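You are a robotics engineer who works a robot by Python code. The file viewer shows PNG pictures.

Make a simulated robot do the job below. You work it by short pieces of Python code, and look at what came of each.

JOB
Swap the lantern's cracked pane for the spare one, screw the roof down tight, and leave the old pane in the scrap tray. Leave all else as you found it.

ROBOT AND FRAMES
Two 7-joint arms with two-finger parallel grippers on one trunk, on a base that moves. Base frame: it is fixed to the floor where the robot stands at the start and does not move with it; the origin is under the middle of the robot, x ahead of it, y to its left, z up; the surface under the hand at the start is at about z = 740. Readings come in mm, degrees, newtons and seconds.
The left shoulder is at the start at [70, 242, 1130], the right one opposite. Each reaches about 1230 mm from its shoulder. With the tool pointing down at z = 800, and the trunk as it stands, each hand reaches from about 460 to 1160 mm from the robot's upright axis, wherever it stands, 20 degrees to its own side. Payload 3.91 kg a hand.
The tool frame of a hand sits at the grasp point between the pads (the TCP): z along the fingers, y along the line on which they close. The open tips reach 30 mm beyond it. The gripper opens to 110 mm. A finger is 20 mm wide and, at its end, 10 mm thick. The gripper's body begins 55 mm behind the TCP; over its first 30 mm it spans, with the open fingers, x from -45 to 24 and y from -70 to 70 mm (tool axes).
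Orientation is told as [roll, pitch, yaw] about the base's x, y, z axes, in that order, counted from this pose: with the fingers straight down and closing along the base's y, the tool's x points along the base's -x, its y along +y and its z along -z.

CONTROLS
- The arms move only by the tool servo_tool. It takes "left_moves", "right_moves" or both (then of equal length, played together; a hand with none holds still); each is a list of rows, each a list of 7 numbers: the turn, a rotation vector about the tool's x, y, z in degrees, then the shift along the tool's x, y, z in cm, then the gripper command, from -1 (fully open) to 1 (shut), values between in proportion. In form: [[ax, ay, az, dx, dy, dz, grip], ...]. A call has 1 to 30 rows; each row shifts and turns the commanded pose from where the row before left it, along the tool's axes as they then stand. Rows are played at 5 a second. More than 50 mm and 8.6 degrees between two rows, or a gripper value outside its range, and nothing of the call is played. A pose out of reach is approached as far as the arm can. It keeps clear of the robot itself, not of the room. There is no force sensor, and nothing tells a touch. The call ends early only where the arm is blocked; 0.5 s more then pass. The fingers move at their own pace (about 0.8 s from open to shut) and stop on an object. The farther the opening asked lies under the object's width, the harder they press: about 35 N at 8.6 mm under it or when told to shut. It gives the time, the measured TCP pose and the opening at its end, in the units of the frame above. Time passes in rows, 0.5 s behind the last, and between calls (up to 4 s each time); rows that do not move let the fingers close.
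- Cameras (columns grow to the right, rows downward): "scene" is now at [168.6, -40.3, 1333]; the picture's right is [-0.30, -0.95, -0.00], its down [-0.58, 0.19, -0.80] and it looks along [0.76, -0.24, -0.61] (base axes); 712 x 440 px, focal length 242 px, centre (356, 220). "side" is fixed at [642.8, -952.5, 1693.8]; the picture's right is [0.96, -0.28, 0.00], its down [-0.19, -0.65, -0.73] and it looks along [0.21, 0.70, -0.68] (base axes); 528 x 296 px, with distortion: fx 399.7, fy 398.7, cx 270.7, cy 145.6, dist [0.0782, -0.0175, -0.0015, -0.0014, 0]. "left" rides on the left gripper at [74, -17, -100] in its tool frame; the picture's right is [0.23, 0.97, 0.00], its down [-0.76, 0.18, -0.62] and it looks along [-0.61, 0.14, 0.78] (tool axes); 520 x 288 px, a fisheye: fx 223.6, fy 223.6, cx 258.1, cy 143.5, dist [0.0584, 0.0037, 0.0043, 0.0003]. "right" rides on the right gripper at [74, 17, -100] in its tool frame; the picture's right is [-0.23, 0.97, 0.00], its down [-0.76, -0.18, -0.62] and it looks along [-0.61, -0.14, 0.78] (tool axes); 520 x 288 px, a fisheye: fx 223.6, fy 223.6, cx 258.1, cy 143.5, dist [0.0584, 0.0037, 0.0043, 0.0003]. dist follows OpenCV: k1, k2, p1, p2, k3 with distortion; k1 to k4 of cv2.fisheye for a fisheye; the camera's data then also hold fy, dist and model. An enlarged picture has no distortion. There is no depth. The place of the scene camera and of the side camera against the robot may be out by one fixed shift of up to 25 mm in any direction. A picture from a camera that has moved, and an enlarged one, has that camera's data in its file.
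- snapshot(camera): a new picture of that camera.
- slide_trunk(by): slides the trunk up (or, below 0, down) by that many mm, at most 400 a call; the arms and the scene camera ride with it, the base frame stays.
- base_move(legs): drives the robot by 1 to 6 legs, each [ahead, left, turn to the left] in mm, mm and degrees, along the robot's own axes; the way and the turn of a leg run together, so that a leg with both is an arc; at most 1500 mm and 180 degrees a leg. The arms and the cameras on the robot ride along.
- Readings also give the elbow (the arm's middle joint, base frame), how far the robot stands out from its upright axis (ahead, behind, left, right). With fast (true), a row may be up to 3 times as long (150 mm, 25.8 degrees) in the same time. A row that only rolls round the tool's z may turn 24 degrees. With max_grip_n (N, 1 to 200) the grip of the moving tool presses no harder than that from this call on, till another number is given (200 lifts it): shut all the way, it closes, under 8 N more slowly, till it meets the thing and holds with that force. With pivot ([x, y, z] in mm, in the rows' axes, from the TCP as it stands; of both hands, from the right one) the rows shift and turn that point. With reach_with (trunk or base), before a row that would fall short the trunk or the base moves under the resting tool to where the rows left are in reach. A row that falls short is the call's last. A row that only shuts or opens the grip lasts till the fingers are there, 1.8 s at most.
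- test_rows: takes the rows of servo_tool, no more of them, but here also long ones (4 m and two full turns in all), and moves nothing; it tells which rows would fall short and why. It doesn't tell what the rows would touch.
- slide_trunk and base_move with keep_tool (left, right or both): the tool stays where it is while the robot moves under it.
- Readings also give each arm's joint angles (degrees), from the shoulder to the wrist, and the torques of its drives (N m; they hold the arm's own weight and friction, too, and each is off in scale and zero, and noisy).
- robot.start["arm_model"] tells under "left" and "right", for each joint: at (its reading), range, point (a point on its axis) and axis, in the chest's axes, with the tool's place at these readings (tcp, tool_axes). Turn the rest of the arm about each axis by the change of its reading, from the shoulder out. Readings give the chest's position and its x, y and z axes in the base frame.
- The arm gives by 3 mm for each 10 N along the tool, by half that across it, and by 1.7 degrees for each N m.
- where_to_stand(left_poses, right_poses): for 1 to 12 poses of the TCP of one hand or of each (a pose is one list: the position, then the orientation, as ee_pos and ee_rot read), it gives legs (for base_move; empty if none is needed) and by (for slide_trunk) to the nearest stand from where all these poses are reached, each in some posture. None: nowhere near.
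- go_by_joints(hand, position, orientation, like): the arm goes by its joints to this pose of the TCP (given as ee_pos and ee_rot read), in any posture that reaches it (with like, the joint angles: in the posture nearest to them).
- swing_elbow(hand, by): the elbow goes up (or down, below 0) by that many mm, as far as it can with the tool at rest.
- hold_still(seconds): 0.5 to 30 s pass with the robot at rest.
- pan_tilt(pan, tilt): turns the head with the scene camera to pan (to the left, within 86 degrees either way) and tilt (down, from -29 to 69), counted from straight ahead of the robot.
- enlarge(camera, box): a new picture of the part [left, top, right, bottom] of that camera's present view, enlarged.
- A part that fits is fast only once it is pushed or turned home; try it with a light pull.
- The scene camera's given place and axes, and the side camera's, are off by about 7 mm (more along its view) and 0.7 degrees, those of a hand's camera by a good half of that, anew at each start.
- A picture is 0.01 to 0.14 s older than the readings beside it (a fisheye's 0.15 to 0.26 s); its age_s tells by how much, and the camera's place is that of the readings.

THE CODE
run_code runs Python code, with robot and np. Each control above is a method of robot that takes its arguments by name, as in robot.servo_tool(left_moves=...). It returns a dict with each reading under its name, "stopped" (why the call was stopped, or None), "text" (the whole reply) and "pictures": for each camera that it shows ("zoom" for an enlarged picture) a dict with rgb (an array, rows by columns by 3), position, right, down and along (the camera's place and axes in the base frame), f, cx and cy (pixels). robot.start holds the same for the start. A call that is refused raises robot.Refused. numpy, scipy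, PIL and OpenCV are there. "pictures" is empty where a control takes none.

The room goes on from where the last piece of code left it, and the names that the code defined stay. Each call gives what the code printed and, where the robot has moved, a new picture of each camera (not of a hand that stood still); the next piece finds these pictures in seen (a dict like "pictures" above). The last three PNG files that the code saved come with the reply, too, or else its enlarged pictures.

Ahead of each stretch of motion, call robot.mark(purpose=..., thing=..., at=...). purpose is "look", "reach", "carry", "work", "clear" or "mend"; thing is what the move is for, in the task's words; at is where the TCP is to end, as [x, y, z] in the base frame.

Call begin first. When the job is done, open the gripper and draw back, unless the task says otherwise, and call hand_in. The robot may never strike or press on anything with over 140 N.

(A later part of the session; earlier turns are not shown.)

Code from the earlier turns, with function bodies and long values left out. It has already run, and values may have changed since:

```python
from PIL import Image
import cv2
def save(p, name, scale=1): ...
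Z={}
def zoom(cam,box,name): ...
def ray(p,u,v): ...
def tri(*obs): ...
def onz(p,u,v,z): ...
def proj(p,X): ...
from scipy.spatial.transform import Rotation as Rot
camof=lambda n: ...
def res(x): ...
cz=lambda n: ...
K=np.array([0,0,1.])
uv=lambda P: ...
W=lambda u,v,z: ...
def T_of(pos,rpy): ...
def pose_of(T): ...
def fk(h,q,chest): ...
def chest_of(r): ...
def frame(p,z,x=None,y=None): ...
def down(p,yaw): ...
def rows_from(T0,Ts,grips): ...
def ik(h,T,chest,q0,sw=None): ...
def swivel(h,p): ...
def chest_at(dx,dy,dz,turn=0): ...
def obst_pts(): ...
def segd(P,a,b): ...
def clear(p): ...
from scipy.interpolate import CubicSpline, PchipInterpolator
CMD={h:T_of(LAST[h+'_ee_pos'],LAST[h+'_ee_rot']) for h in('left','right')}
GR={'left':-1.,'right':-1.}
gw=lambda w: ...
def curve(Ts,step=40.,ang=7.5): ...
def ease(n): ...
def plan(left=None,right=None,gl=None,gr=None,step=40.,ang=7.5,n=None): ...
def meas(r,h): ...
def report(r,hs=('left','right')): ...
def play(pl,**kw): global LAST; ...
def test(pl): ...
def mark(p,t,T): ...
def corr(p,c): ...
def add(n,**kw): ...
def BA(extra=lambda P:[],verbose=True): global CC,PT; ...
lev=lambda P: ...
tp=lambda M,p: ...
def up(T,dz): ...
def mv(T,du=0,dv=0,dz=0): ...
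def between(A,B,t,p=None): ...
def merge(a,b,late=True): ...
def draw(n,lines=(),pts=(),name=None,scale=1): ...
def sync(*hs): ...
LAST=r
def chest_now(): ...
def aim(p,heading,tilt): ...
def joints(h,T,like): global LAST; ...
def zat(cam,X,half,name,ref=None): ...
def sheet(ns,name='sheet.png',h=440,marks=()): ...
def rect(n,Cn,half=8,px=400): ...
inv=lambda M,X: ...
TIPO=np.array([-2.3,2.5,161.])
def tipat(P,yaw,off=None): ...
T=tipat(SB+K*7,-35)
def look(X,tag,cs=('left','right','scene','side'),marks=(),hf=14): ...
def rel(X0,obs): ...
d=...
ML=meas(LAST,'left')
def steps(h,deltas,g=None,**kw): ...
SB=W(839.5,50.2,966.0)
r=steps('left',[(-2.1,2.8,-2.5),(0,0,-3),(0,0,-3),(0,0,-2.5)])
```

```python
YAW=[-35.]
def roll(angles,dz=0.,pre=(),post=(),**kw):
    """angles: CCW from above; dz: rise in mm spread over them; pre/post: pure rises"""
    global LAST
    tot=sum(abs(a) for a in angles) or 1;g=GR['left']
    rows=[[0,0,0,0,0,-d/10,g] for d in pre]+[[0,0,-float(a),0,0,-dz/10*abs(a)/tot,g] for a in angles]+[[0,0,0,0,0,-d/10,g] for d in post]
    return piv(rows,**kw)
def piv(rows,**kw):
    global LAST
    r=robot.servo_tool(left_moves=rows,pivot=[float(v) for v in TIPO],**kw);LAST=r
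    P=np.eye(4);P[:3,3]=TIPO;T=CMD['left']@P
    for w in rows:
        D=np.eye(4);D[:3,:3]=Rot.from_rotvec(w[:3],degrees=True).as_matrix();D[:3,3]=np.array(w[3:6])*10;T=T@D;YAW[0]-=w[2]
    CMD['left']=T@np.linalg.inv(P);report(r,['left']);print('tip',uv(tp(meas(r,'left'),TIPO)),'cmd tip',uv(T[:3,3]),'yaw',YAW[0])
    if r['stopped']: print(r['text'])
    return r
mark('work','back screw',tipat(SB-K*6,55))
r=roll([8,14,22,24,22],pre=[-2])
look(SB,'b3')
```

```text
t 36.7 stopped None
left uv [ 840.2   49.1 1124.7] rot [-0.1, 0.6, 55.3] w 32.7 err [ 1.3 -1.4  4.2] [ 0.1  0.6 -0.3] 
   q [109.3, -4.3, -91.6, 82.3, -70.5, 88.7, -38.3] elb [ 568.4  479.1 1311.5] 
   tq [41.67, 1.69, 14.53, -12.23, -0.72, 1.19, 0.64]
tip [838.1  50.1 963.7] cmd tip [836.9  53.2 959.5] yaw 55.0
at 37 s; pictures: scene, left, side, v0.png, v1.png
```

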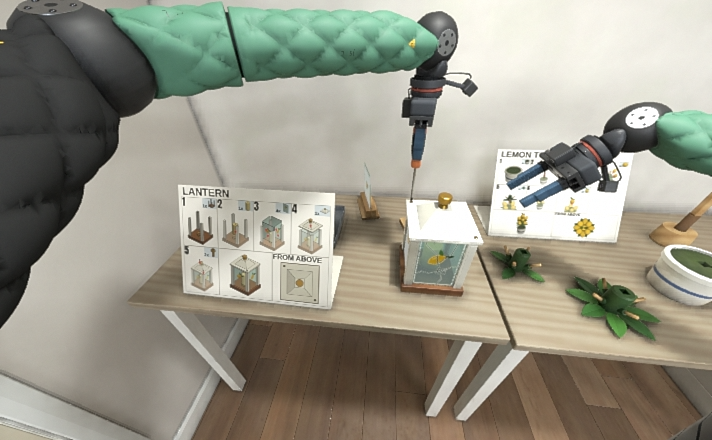

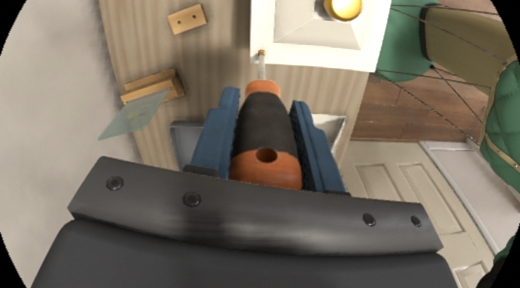

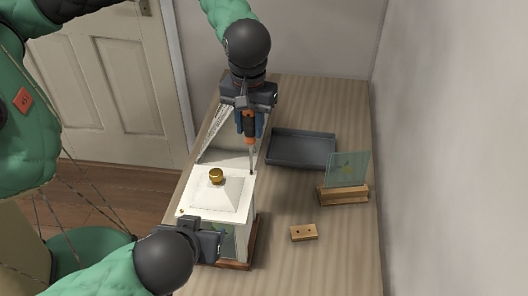

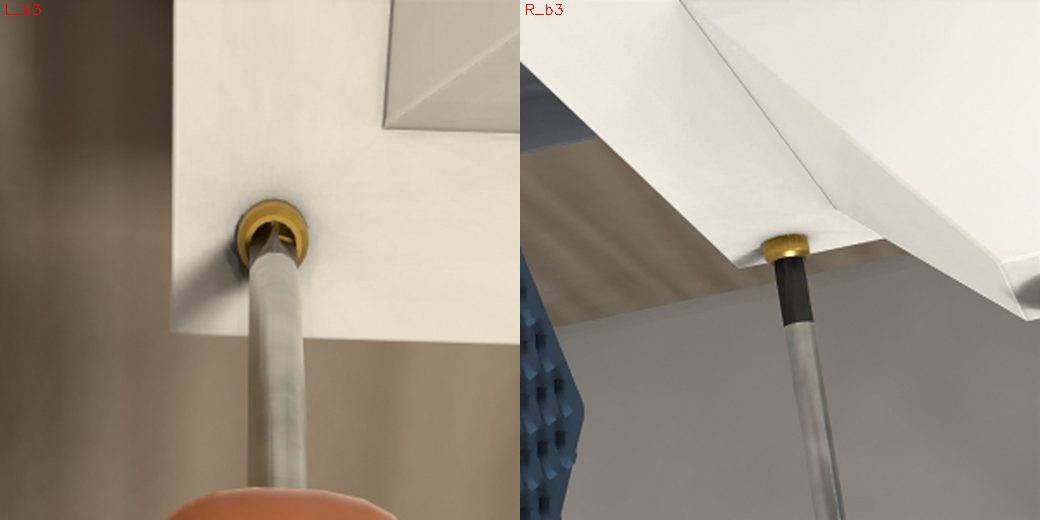

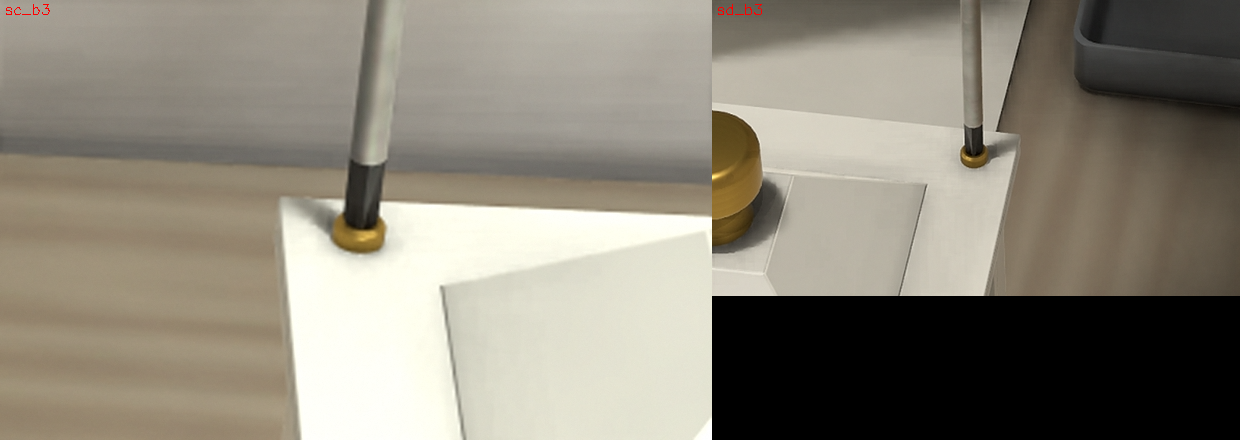

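```python
mark('work','back screw',tipat(SB-K*5,235))
r=roll([18,24,24,24,24,24,24,18],dz=0.8)
look(SB,'b4',hf=10)
```

```text
t 38.7 stopped None
left uv [ 838.4   53.9 1125.4] rot [0.7, -1.2, -124.7] w 32.7 err [ 3.5 -2.1  4.1] [-0.7 -1.2 -0.3] 
   q [128.1, -7.5, -113.3, 83.4, -46.5, 70.1, 130.9] elb [ 505.1  424.2 1455.2] 
   tq [39.56, 9.3, 11.75, -14.69, -0.29, 2.02, 0.74]
tip [841.7  47.5 964.5] cmd tip [836.9  53.2 960.3] yaw 235.0
at 39 s; pictures: scene, left, side, v0.png, v1.png
```

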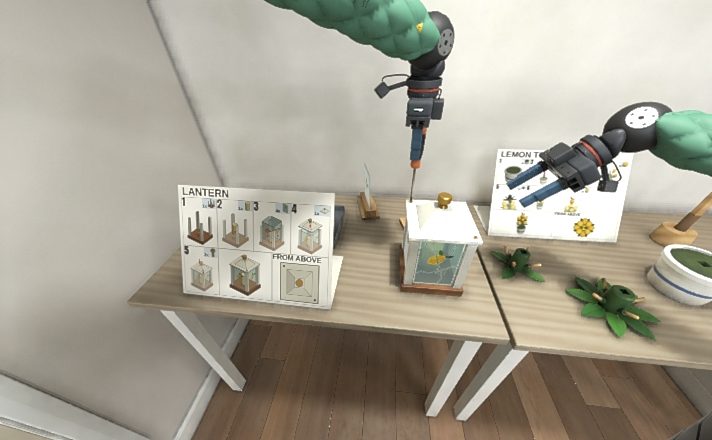

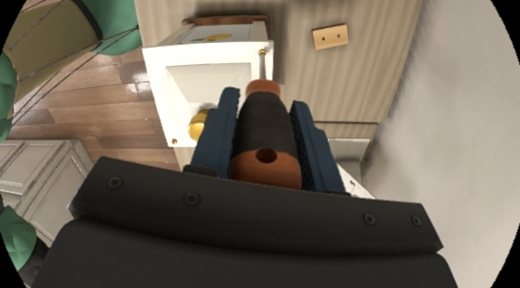

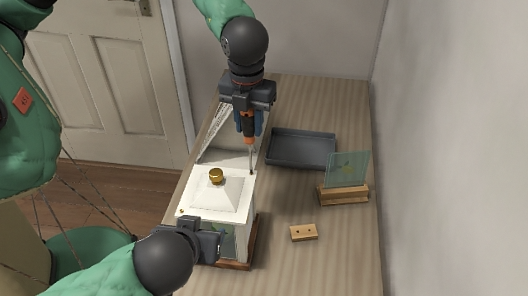

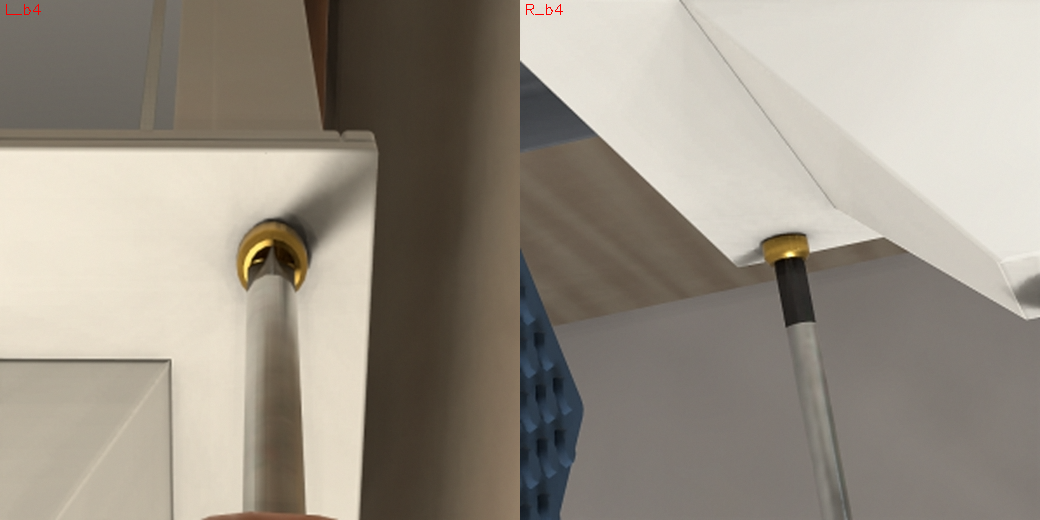

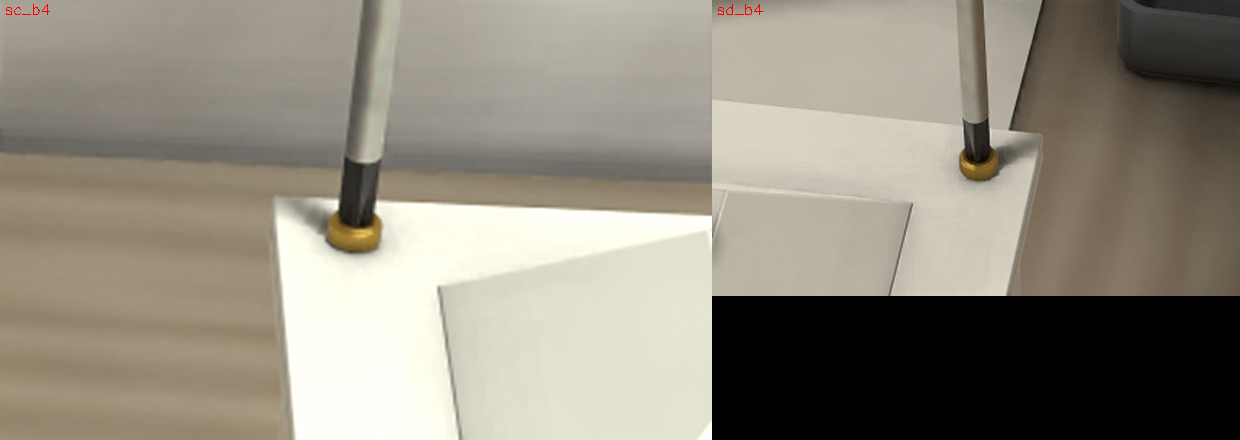

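```python
mark('work','back screw',tipat(SB+K*5,-35))
ST=[15]+[24]*10+[15]
r=roll([-a for a in ST],pre=[5,5])
look(SB,'b5',hf=10)
```

```text
t 41.8 stopped None
left uv [ 835.9   51.6 1131.5] rot [-0.2, 0.2, -35.1] w 32.7 err [1.7 0.5 0.2] [0.2 0.2 0.1] 
   q [103.8, -4.2, -84.4, 82.8, -77.0, 95.7, -126.4] elb [ 580.9  487.  1267.8] 
   tq [48.43, -0.24, 20.3, -9.7, 0.04, 0.74, 0.82]
tip [837.9  53.2 970.5] cmd tip [836.9  53.2 970.3] yaw -35.0
at 42 s; pictures: scene, left, side, v0.png, v1.png
```

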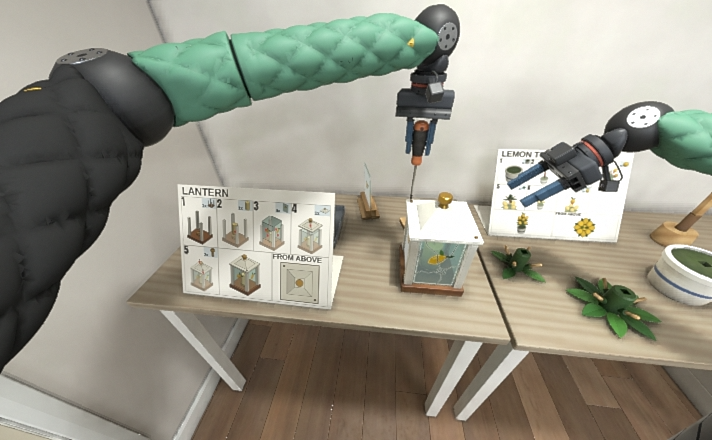

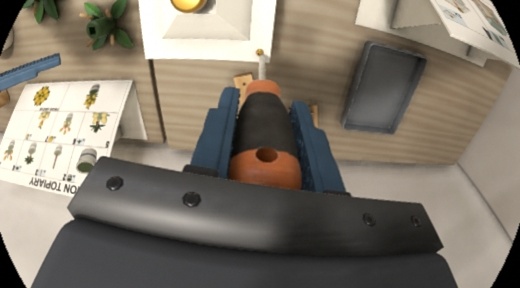

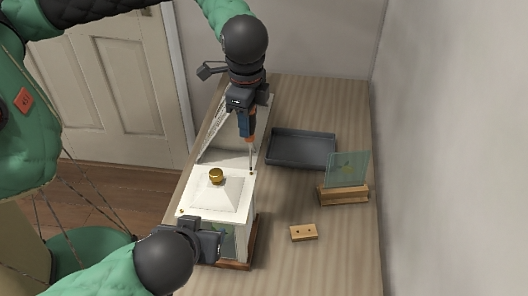

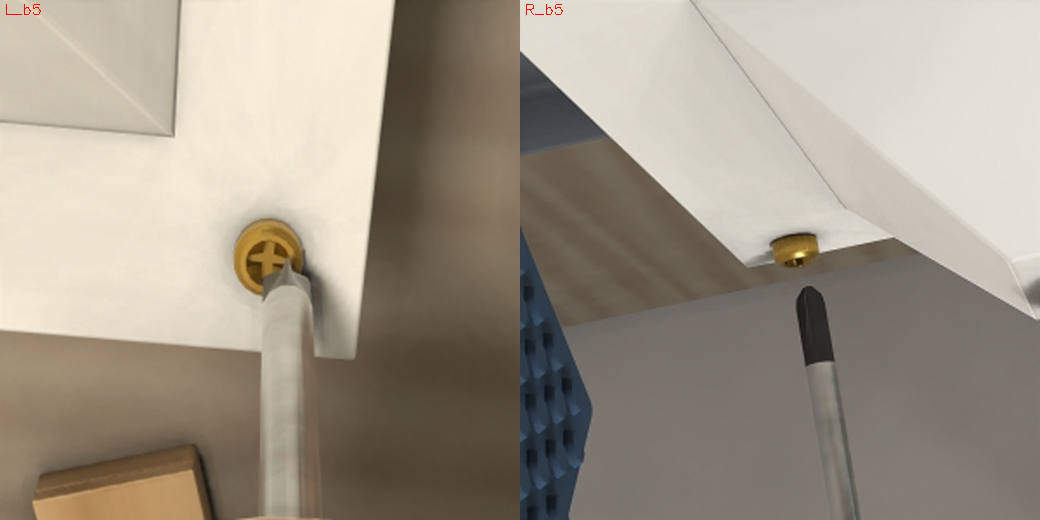

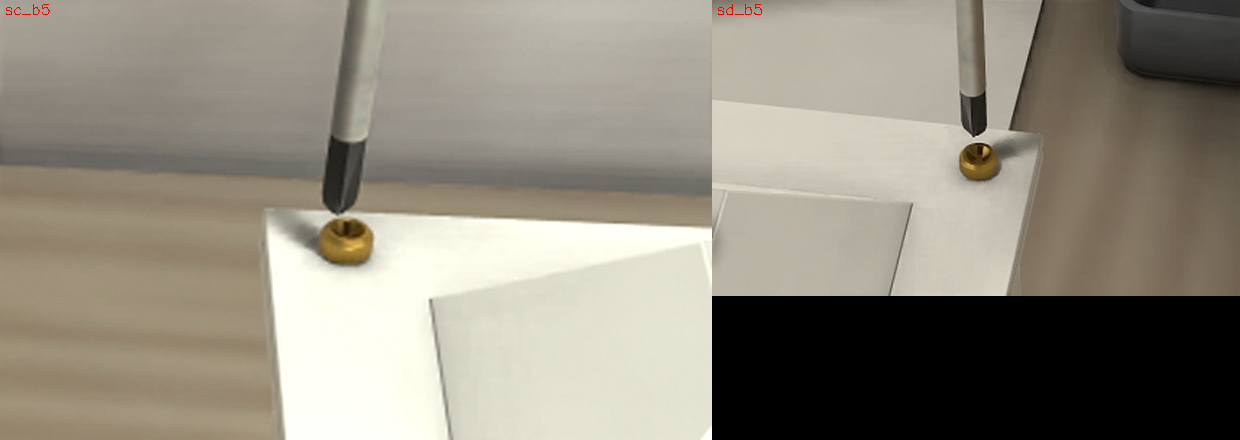

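```python
d=rel(SB,[('L_b5',(268,260),(287,271)),('R_b5',(277,261),(288,286)),('sc_b5',(346,229),(339,212)),('sd_b5',(267,153),(262,137))])
print(uv(tp(meas(LAST,'left'),TIPO)-d))
def trow(dw,a=0.,T=None):
    T=CMD['left'] if T is None else T
    return [0,0,-float(a)]+[float(v) for v in T[:3,:3].T@np.array(dw,float)/10]+[GR['left']]
def stroke(lat,dn,angles,dz):
    rows=[trow(W(lat[0],lat[1],-dn[0]))]+[trow(-K*x) for x in dn[1:]]
    tot=sum(abs(a) for a in angles)
    rows+=[[0,0,-float(a),0,0,-dz/10*abs(a)/tot,GR['left']] for a in angles]
    return piv(rows)
mark('work','back screw',tipat(SB-K*5,235))
r=stroke((1.8,-2.7),[1,4,4.5],ST,0.7)
look(SB,'b6',hf=10)
```

```text
rel uv [-0.5  2.1  4.3] res [-2.7 -4.7 -2.7 -2.  -2.3 -3.   3.9 -3.3]
[838.4  51.1 966.2]
t 45.5 stopped None
left uv [ 838.    53.2 1125.5] rot [0.4, -0.6, -124.2] w 32.6 err [ 1.3 -0.1  3. ] [-0.4 -0.6 -0.8] 
   q [127.1, -7.5, -112.0, 82.8, -48.0, 71.8, 132.1] elb [ 510.   426.6 1447.8] 
   tq [38.44, 5.55, 12.28, -14.67, -0.42, 1.47, 0.66]
tip [840.9  48.6 964.6] cmd tip [838.7  50.5 961.5] yaw 235.0
at 45 s; pictures: scene, left, side, v0.png, v1.png
```

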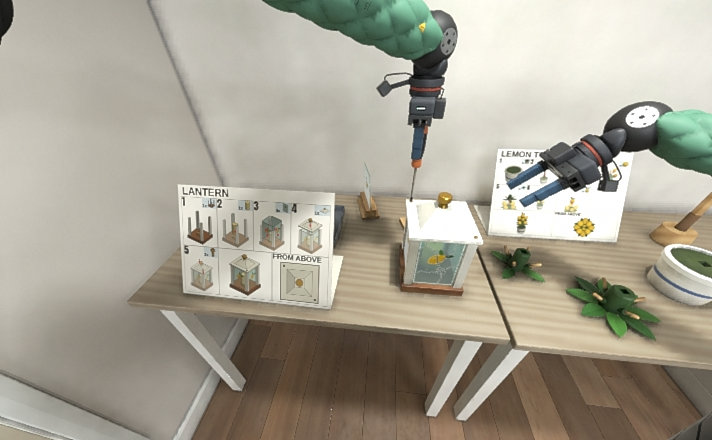

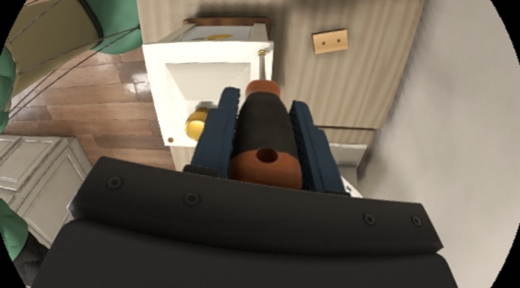

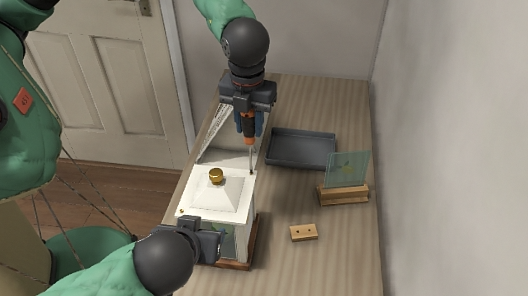

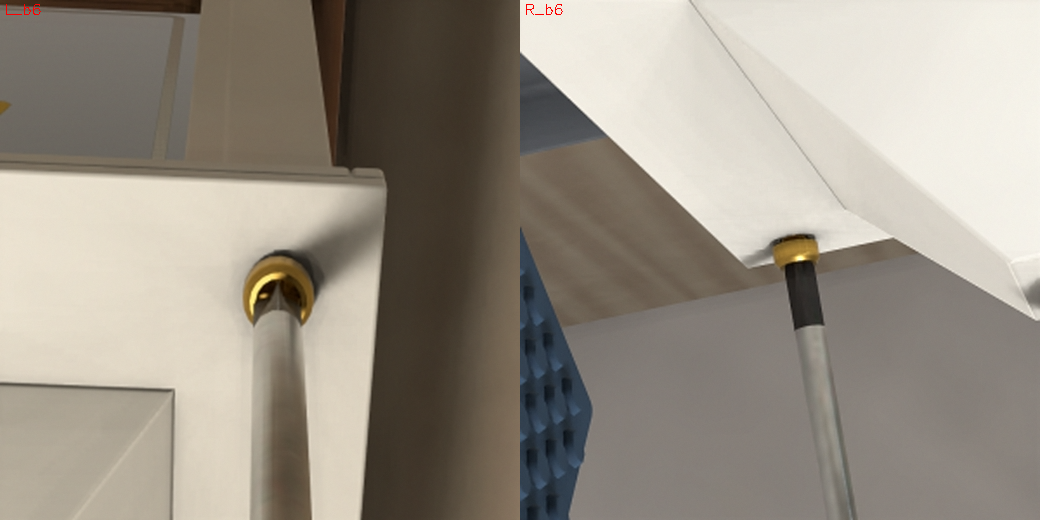

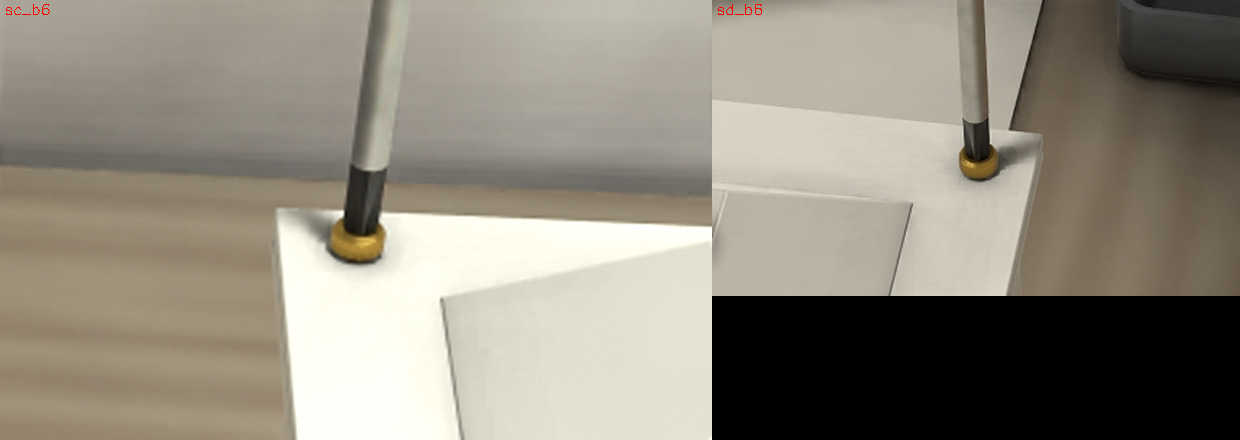

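```python
def gold(a):
    a=a.astype(float);return np.clip(((a[...,0]-a[...,2])/(a[...,0]+20)-0.33)/0.2,0,1)
def headh(n,P,rad=(3.2,4.3),zs=np.arange(-6,26,0.1)):
    """height profile of gold beside the shaft, along the vertical through P; returns top of head (relative)"""
    p=cz(n);g=gold(p['rgb']).astype('f4');side=np.cross(K,P-p['position']);side/=np.linalg.norm(side)
    prof=[]
    ss=np.arange(-9,9.01,.2)
    X=P[None,None]+zs[:,None,None]*K+ss[None,:,None]*side;d=X-p['position'];zz=d@p['along']
    m=cv2.remap(g,(p['cx']+p['f']*(d@p['right'])/zz).astype('f4'),(p['cy']+p['f']*(d@p['down'])/zz).astype('f4'),cv2.INTER_LINEAR)
    w=m.sum(1)*.2
    wide=np.where(w>7.5)[0]
    if not len(wide): return None
    top=wide[-1];c=(m[max(0,top-25):top]*ss).sum()/m[max(0,top-25):top].sum()
    return round(float(zs[top]),2),round(float(zs[wide[0]]),2),round(float(c),2)
for n in['R_sB2','R_b1','R_b2','R_b3','R_b4','R_b5','R_b6']: print(n,headh(n,SB))
def cycle(sign,lift=9.5,dz=0.6,lat=(0,0),extra=0.):
    g=GR['left']
    rows=[[0,0,0,0,0,-lift/20,g]]*2+[[0,0,sign*float(a),0,0,0,g] for a in ST]
    T=CMD['left']@T_rot(sign*sum(ST))
    rows+=[trow(W(lat[0],lat[1],-1.5),T=T),[0,0,0,0,0,(lift-1.5+extra)/20,g],[0,0,0,0,0,(lift-1.5+extra)/20,g]]
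    rows+=[[0,0,-sign*float(a),0,0,-sign*dz/10*a/sum(ST),g] for a in ST]
    return piv(rows)
def T_rot(a):
    T=np.eye(4);T[:3,:3]=Rot.from_euler('z',a,degrees=True).as_matrix();return T
NB=2
for i in range(2):
    r=cycle(1);NB+=1
    zat('right',SB+K*4,14,'R_bb%d'%NB);print(NB,headh('R_bb%d'%NB,SB))
    if r['stopped']: break
look(SB+K*2,'b7',hf=10)
```

```text
R_sB2 (-0.6, -3.1, 2.2)
R_b1 (-1.7, -4.3, 2.46)
R_b2 (-1.3, -3.9, 2.02)
R_b3 (-1.4, -4.0, 1.63)
R_b4 (-1.2, -4.0, 2.07)
R_b5 (-1.3, -4.1, 2.41)
R_b6 (-0.5, -3.2, 2.55)
t 51.6 stopped None
left uv [ 838.7   50.9 1125.8] rot [0.5, -0.4, -124.6] w 32.7 err [ 2.  -2.3  2.7] [-0.5 -0.4 -0.4] 
   q [126.3, -7.3, -111.0, 82.8, -49.4, 72.6, 132.6] elb [ 513.4  428.9 1438.3] 
   tq [39.53, 6.76, 13.16, -14.95, 0.02, 1.31, 0.84]
tip [841.9  46.8 964.8] cmd tip [838.7  50.5 962.1] yaw 235.0
3 (-0.3, -2.9, 2.31)
t 57.9 stopped None
left uv [ 838.    51.7 1129.2] rot [0.1, -0.2, -125.0] w 32.4 err [ 1.3 -1.5  5.5] [-0.1 -0.2 -0. ] 
   q [125.1, -6.8, -109.2, 82.5, -51.1, 74.5, 133.2] elb [ 518.8  436.8 1430.9] 
   tq [38.07, 6.51, 12.54, -13.48, -0.18, 0.82, 0.77]
tip [840.2  48.4 968.2] cmd tip [838.7  50.5 962.7] yaw 235.0
4 (0.7, -2.0, 2.23)
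at 58 s; pictures: scene, left, side, v0.png, v1.png
```

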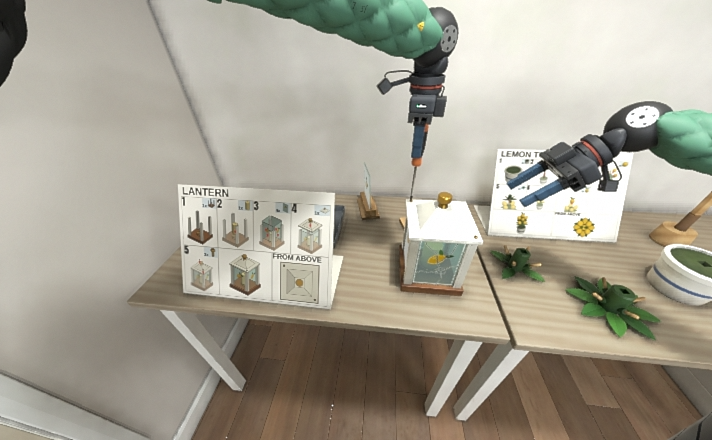

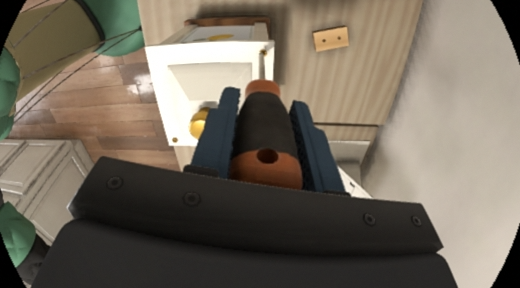

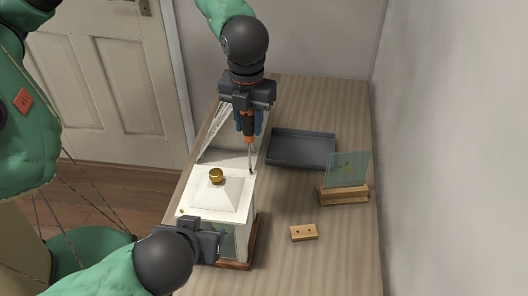

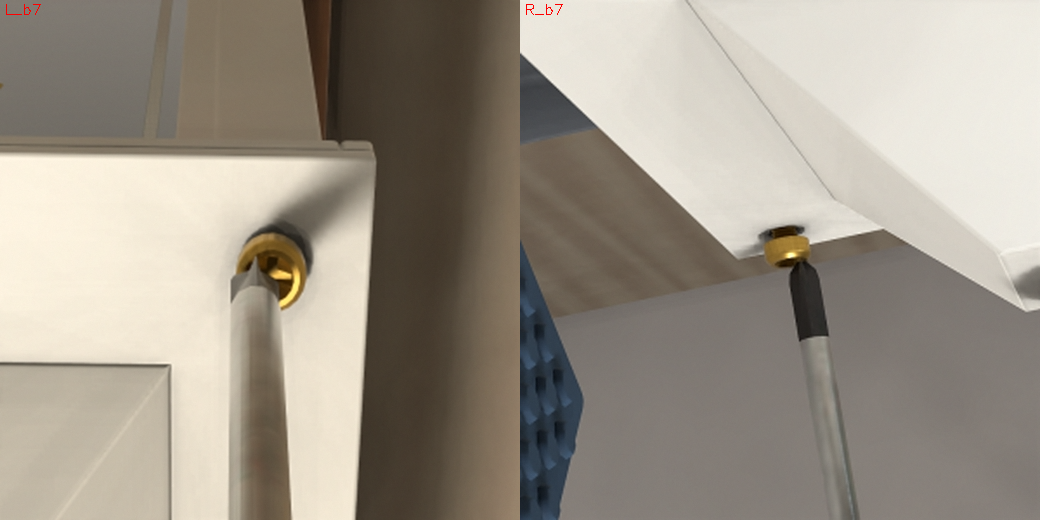

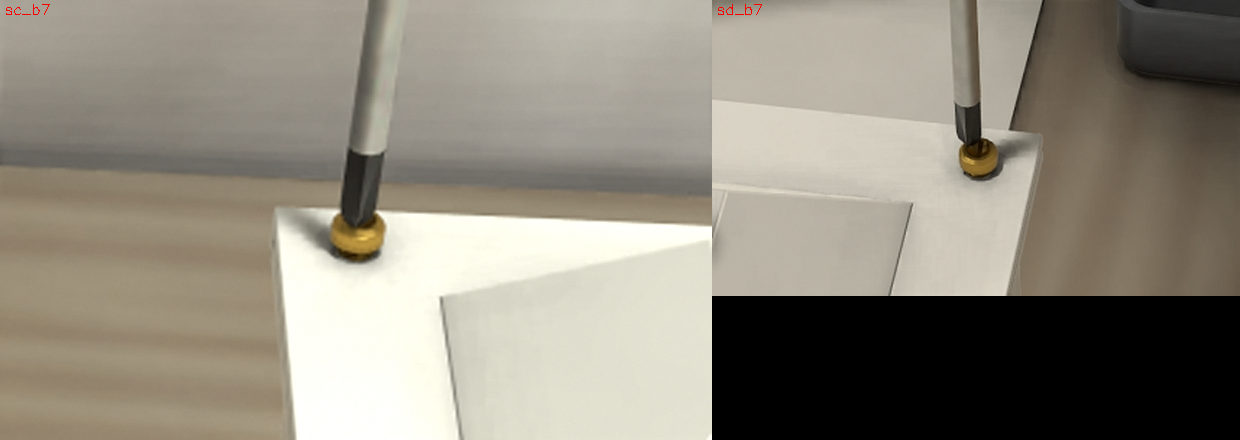

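```python
def plane(n,P,zs,ss):
    p=cz(n);side=np.cross(K,P-p['position']);side/=np.linalg.norm(side)
    X=P[None,None]+zs[:,None,None]*K+ss[None,:,None]*side;d=X-p['position'];zz=d@p['along']
    return cv2.remap(np.ascontiguousarray(p['rgb']),(p['cx']+p['f']*(d@p['right'])/zz).astype('f4'),(p['cy']+p['f']*(d@p['down'])/zz).astype('f4'),cv2.INTER_LINEAR),side
from scipy import ndimage as ndi
def bithead(n,P):
    zs=np.arange(-12,34,.1);ss=np.arange(-12,12.01,.1);a,side=plane(n,P,zs,ss);a=a.astype(float)
    g=(gold(a)>.5)&(a.max(2)>60);g=ndi.binary_opening(ndi.binary_fill_holes(ndi.binary_closing(g,iterations=3)),iterations=4)
    l,k=ndi.label(g);g=l==1+np.argmax(ndi.sum(g,l,range(1,k+1)))
    w=g.sum(1);rows_=np.where(w>0.9*w.max())[0];hc=np.mean([(ss[g[i]].min()+ss[g[i]].max())/2 for i in rows_]);hz=zs[rows_].mean()
    lum=a.mean(2);dk=(lum<85)&(gold(a)<.3)&(zs[:,None]>hz+2.5);dk=ndi.binary_opening(ndi.binary_fill_holes(ndi.binary_closing(dk,iterations=6)),iterations=5)
    l,k=ndi.label(dk);dk=l==1+np.argmax(ndi.sum(dk,l,range(1,k+1)))
    w2=dk.sum(1);r2=np.where(w2>0.8*w2.max())[0];bc=np.mean([(ss[dk[i]].min()+ss[dk[i]].max())/2 for i in r2]);bz=zs[np.where(w2>0.5*w2.max())[0][-1]]
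    v=a.copy();v[g^ndi.binary_erosion(g)]=[255,0,0];v[dk^ndi.binary_erosion(dk)]=[0,255,0]
    return dict(side=side,off=bc-hc,hc=hc,hz=hz,bz=bz,hw=w.max()*.1,bw=w2.max()*.1,vis=v[::-1].astype('u1'))
def offset(P,tag,take=True):
    if take: zat('right',P+K*6,17,'R_'+tag);zat('scene',P+K*6,12,'sc_'+tag)
    a,b=bithead('R_'+tag,P),bithead('sc_'+tag,P)
    xy=np.linalg.solve(np.array([a['side'][:2],b['side'][:2]]),[a['off'],b['off']]);d=np.r_[xy,0]
    print(tag,'off uv',uv(d)[:2],'bit top over head: R %.1f sc %.1f'%(a['bz']-a['hz'],b['bz']-b['hz']),'head z %.1f'%a['hz'],'widths',np.array([a['hw'],a['bw'],b['hw'],b['bw']]))
    return d,a['bz']-a['hz'],np.hstack([a['vis'],b['vis']])
vis=[offset(SB,t,False)[2] for t in['b1','b3','b5','b6','b7']]
mark('mend','back screw',tipat(SB+K*6,-35))
r=roll([-a for a in ST],pre=[5,5])
d,gap,v_=offset(SB,'b8');Image.fromarray(np.hstack(vis[2:]+[v_])).save('a.png')
zat('left',SB+K*2,12,'L_b8');save(Z['L_b8'],'b.png')
```

```text
b1 off uv [ 2.  -2.8] bit top over head: R 24.4 sc 24.7 head z -2.4 widths [8.6 6.1 8.4 6. ]
b3 off uv [0.  0.2] bit top over head: R 15.4 sc 14.8 head z -2.6 widths [8.4 6.8 8.4 6.1]
b5 off uv [-0.6  2.3] bit top over head: R 22.9 sc 19.8 head z -2.1 widths [8.4 5.9 8.5 6.1]
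b6 off uv [-0.2 -0.1] bit top over head: R 15.3 sc 14.6 head z -1.8 widths [8.4 6.9 8.5 6.1]
b7 off uv [-2.2  0.9] bit top over head: R 18.4 sc 16.3 head z -0.7 widths [8.5 6.1 8.5 6. ]
t 61.3 stopped None
left uv [ 837.6   48.7 1136.1] rot [0.0, 0.0, -35.0] w 32.4 err [1.6 0.2 2.4] [0. 0. 0.] 
   q [102.6, -4.8, -82.6, 82.1, -78.7, 97.5, -126.2] elb [ 583.8  482.6 1251.5] 
   tq [47.44, -1.4, 20.02, -7.94, -0.18, 0.58, 0.9]
tip [840.3  50.7 975.1] cmd tip [838.7  50.5 972.7] yaw -35.0
b8 off uv [-0.5 -0.8] bit top over head: R 22.8 sc 22.7 head z -1.2 widths [8.5 6.1 8.5 6. ]
at 61 s; pictures: scene, left, side, a.png, b.png
```

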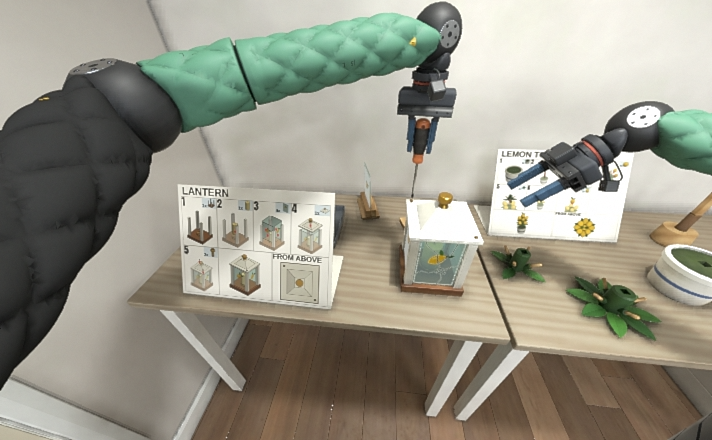

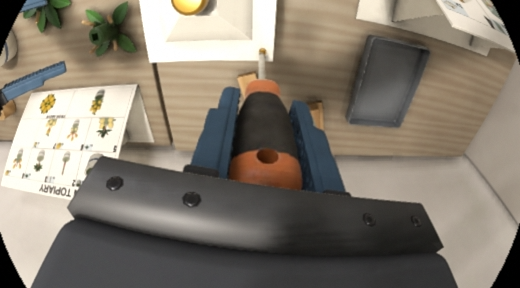

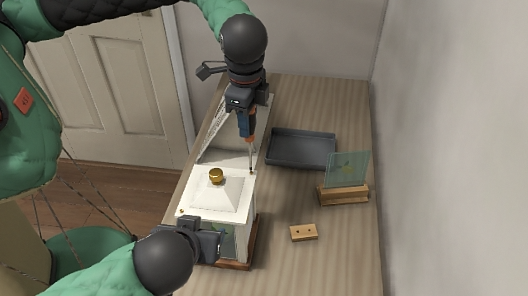

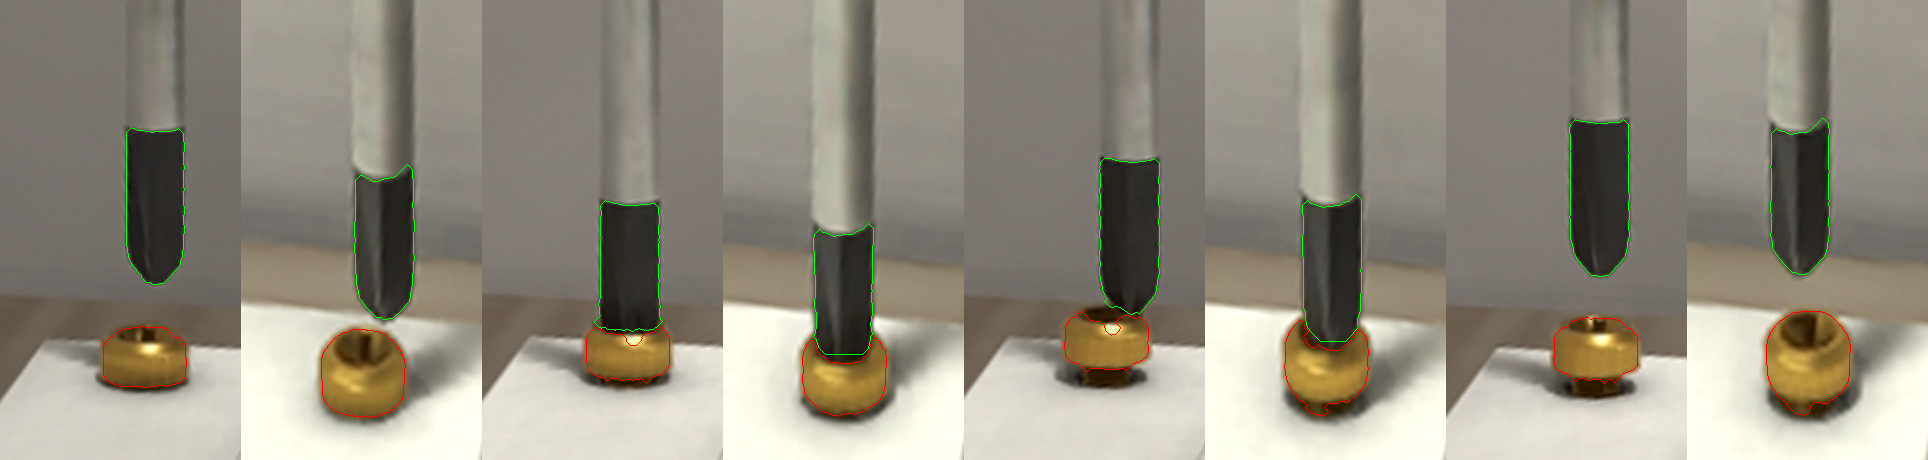

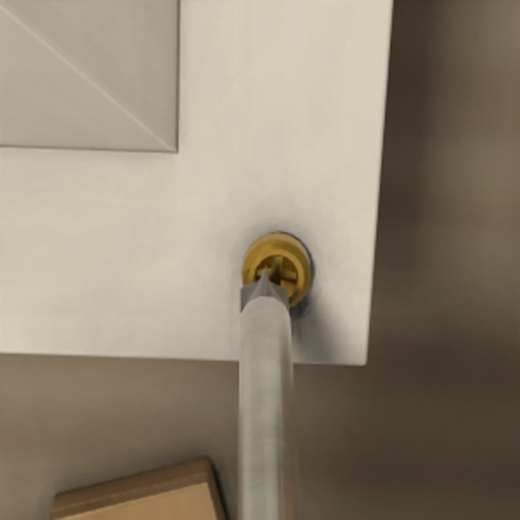

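```python
REF={}
def rise(n,P,key,ref=None):
    zs=np.arange(-22,30,.1);ss=np.arange(-22,22.01,.1)
    if key not in REF: REF[key]=(plane(ref,P,zs,ss)[0],bithead(ref,P)['hz'])
    a=plane(n,P,zs,ss)[0];r0,h0=REF[key]
    ga,gr=[cv2.GaussianBlur(cv2.cvtColor(x,cv2.COLOR_RGB2GRAY).astype('f4'),(0,0),2) for x in(a,r0)]
    e=lambda g:np.hypot(cv2.Sobel(g,cv2.CV_32F,1,0),cv2.Sobel(g,cv2.CV_32F,0,1))
    m=np.ones_like(gr);m[100:,np.abs(ss-2)<9]=0;k=35
    c=cv2.matchTemplate(e(ga),(e(gr)*m)[k:-k,k:-k],cv2.TM_CCORR);iy,ix=np.unravel_index(c.argmax(),c.shape)
    return round(bithead(n,P)['hz']-(iy-k)*.1-h0,2)
for n in['R_b1','R_b3','R_b4','R_b5','R_b6','R_bb3','R_bb4','R_b8']: print(n,rise(n,SB,'B','R_b1'))
def seat_and_turn(d,gap,angles,dz,press=3.0,pre_turn=0.):
    dn=gap-15.3+press
    rows=[trow(W(0,0,-1)-d,pre_turn)]+[[0,0,0,0,0,(dn-1)/20,GR['left']]]*2
    tot=sum(abs(a) for a in angles)
    rows+=[[0,0,-float(a),0,0,-dz/10*abs(a)/tot,GR['left']] for a in angles]
    return piv(rows)
mark('work','back screw',tipat(SB-K*4,235))
r=seat_and_turn(d,gap,[15]+[24]*10+[20,10],0.6,pre_turn=-15,press=2.5);NB+=1
d,gap,v_=offset(SB,'b9');print(rise('R_b9',SB,'B'));Image.fromarray(v_).save('a.png')
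```

```text
R_b1 0.0
R_b3 -0.45
R_b4 -0.15
R_b5 0.45
R_b6 0.45
R_bb3 1.1
R_bb4 1.75
R_b8 2.3
t 64.9 stopped None
left uv [ 839.3   53.8 1126.9] rot [0.4, -0.9, -124.6] w 32.4 err [ 2.1 -0.2  2.6] [-0.4 -0.9 -0.4] 
   q [123.3, -6.0, -107.4, 82.6, -53.2, 75.3, 134.5] elb [ 525.2  444.8 1416.2] 
   tq [43.13, 8.08, 13.67, -15.6, -0.54, 1.46, 0.51]
tip [841.9  48.4 966. ] cmd tip [839.2  51.3 963.2] yaw 235.0
b9 off uv [-0.1  0.1] bit top over head: R 15.5 sc 14.7 head z -1.8 widths [8.5 7.  8.5 6.2]
2.35
at 65 s; pictures: scene, left, side, a.png
```

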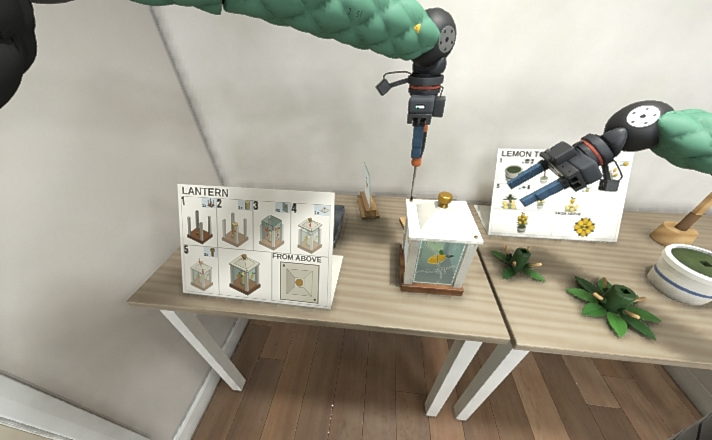

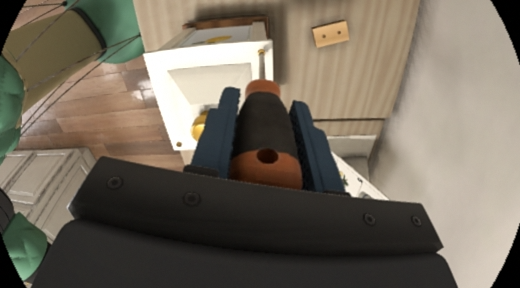

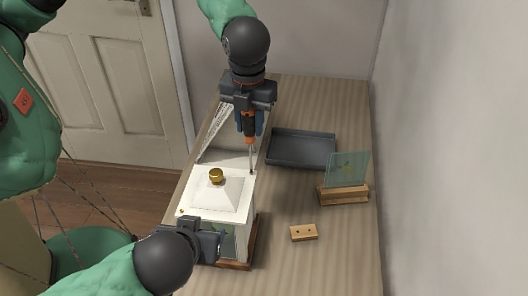

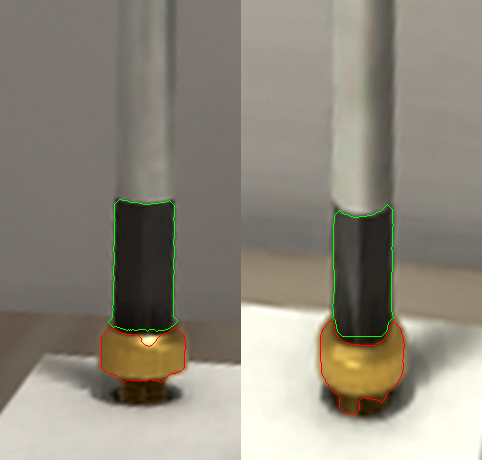

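```python
import io,contextlib
def quiet(f,*a,**k):
    with contextlib.redirect_stdout(io.StringIO()): return f(*a,**k)
CNT={'B':NB}
def unscrew(P,key,n,last):
    vis=[]
    for i in range(n):
        r=quiet(roll,[-a for a in ST],pre=[4.5,4.5]);CNT[key]+=1;tag='%s%da'%(key,CNT[key])
        d,gap,v_=offset(P+K*max(last,0),tag);h=rise('R_'+tag,P,key);vis.append(v_);print('   lifted: rise',h)
        if r['stopped'] or gap<18 or h>last+2 or np.linalg.norm(d)>5: print('STOP after lift');break
        r=quiet(seat_and_turn,d,gap,ST,0.6,press=2.5);tag=tag[:-1]+'b'
        d,gap,v_=offset(P+K*max(last,0),tag);h=rise('R_'+tag,P,key);vis.append(v_);print('   stroke',CNT[key],'rise',h,'q7',r['left_joint angles'][6],'tip',uv(tp(meas(r,'left'),TIPO)))
        if r['stopped'] or gap>16.5 or h<last+0.3: print('STOP after stroke');last=h;break
        last=h
    Image.fromarray(np.hstack(vis[-4:])).save('a.png');return last
mark('work','back screw',tipat(SB,235))
hB=unscrew(SB,'B',4,2.35)
```

```text
B6a off uv [ 0.8 -0.3] bit top over head: R 22.5 sc 22.2 head z -3.4 widths [8.5 6.1 8.5 6.1]
   lifted: rise 2.95
B6b off uv [-0.2  0.3] bit top over head: R 15.3 sc 14.6 head z -3.3 widths [8.4 6.4 8.5 6.1]
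   stroke 6 rise 2.8 q7 135.3 tip [842.3  48.3 965.7]
B7a off uv [0.2 0.3] bit top over head: R 23.6 sc 22.6 head z -3.7 widths [8.5 6.1 8.5 6. ]
   lifted: rise 3.05
B7b off uv [-0.3  0.2] bit top over head: R 15.4 sc 14.5 head z -3.7 widths [8.5 6.6 8.4 6.1]
   stroke 7 rise 2.75 q7 136.0 tip [842.6  47.5 966.4]
STOP after stroke
at 79 s; pictures: scene, side, a.png
```

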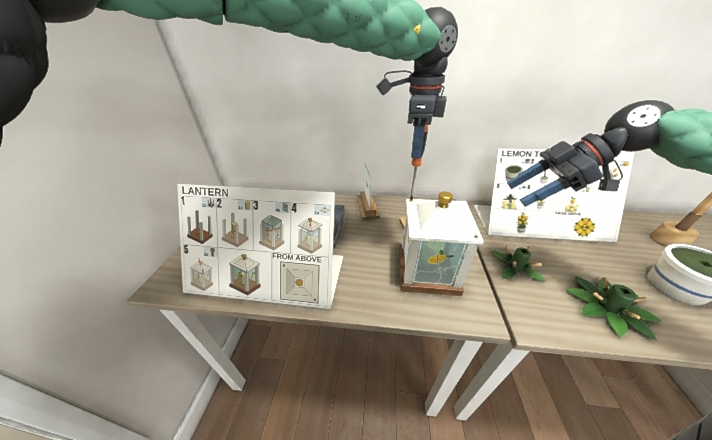

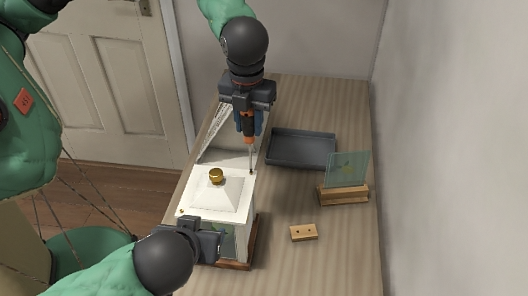

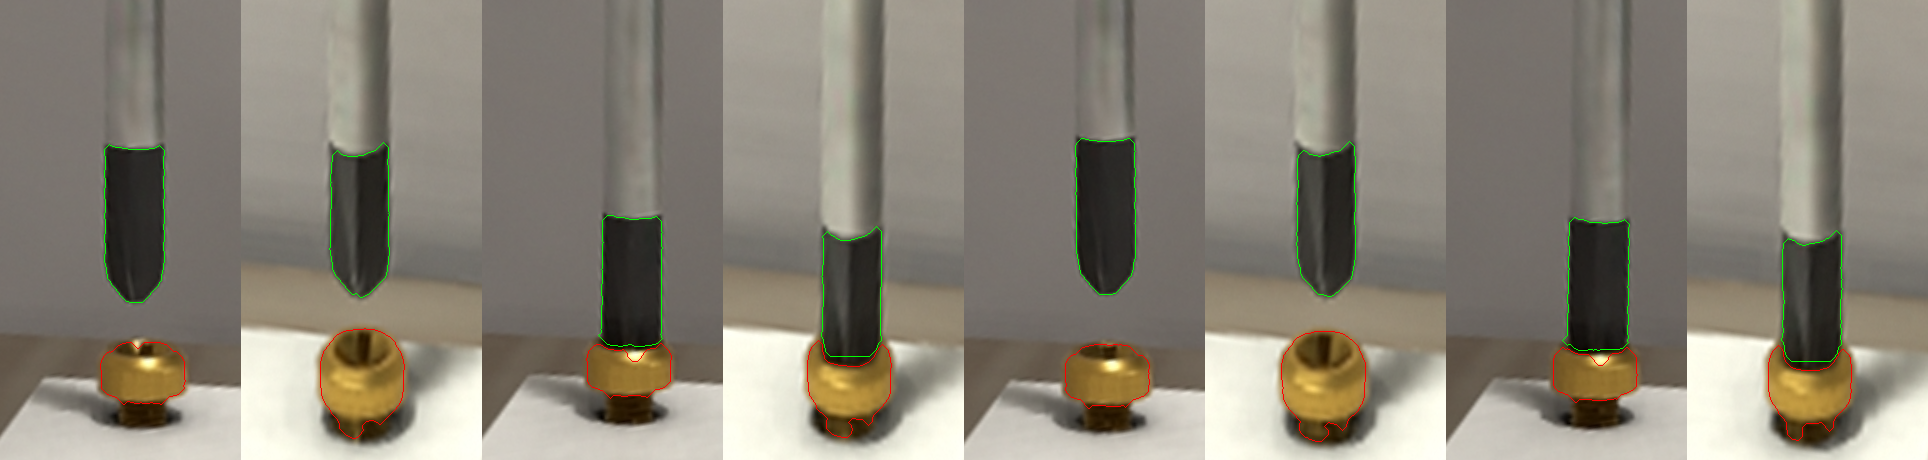

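```python
mark('clear','back screw',tipat(SB+K*12,235))
r=roll([],pre=[3,4,5])
look(SB+K*6,'b10',cs=('left','right'),hf=12)
```

```text
t 80.1 stopped None
left uv [ 838.    53.9 1137.1] rot [-0.1, 0.0, -124.8] w 32.4 err [ 1.8 -0.2  2.1] [ 0.1 -0.  -0.2] 
   q [121.8, -5.6, -104.6, 82.1, -55.7, 78.8, 135.5] elb [ 527.3  452.9 1405.2] 
   tq [44.28, 6.55, 17.45, -16.72, -0.06, 0.64, 0.76]
tip [839.8  51.2 976.1] cmd tip [838.3  51.4 973.9] yaw 235.0
at 80 s; pictures: scene, left, side, v0.png
```

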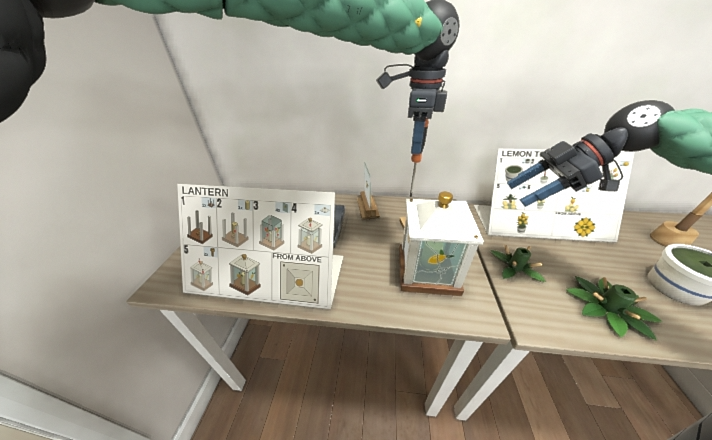

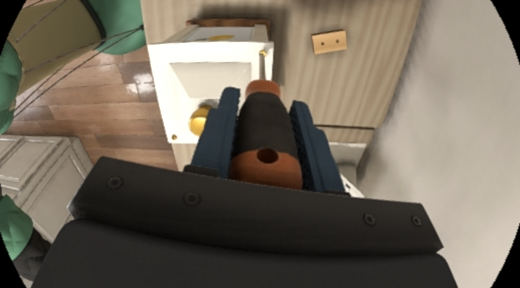

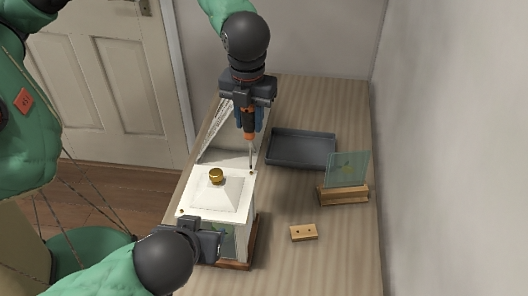

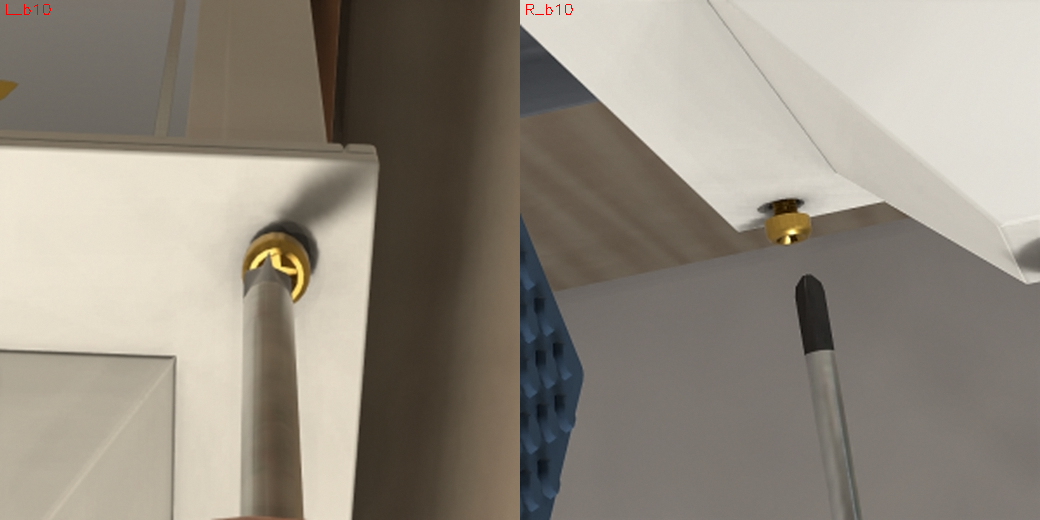

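```python
def tip_path(pts,yaw1,n,fast=True):
    T0=CMD['left'];P=np.array([tp(T0,TIPO)]+[np.array(p,float) for p in pts]);s=np.r_[0,np.cumsum(np.linalg.norm(np.diff(P,axis=0),axis=1))]
    f=PchipInterpolator(s/s[-1],P);y0=YAW[0];Ts=[tipat(f(t),y0+(yaw1-y0)*t) for t in ease(n)]
    rows=rows_from(T0,Ts,[GR['left']]*n);print('max turn',np.abs(np.array(rows)[:,2]).max())
    r=play({'left':(rows,Ts,GR['left'])},**({'fast':True} if fast else {}));YAW[0]=yaw1;return r
SA=W(704.7,-83.1,966.0)
mark('reach','front screw',tipat(SA+K*7,-35))
r=tip_path([W(815,52,1005),W(740,22,1015),W(706,-55,1000),SA+K*7],-35,15)
d,gap,v_=offset(SA,'A0');Image.fromarray(v_).save('a.png')
print(rise('R_A0',SA,'A','R_A0'))
zat('left',SA,12,'L_A0');save(Z['L_A0'],'b.png')
```

```text
max turn 20.769230769230816
t 83.5 stopped None
left uv [ 705.2  -87.3 1137.7] rot [0.0, -0.1, -34.6] w 32.4 err [ 3.2 -2.2  3.7] [-0.  -0.1 -0.4] 
   q [103.5, -13.4, -78.8, 91.1, -77.2, 97.2, -107.9] elb [ 596.1  403.2 1260.6] 
   tq [40.62, 1.54, 20.76, -10.22, -0.24, 0.38, 0.8]
A0 off uv [ 2.2 -2.5] bit top over head: R 28.7 sc 35.3 head z -2.9 widths [8.6 5.9 8.6 5.4]
0.0
at 83 s; pictures: scene, left, side, a.png, b.png
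```

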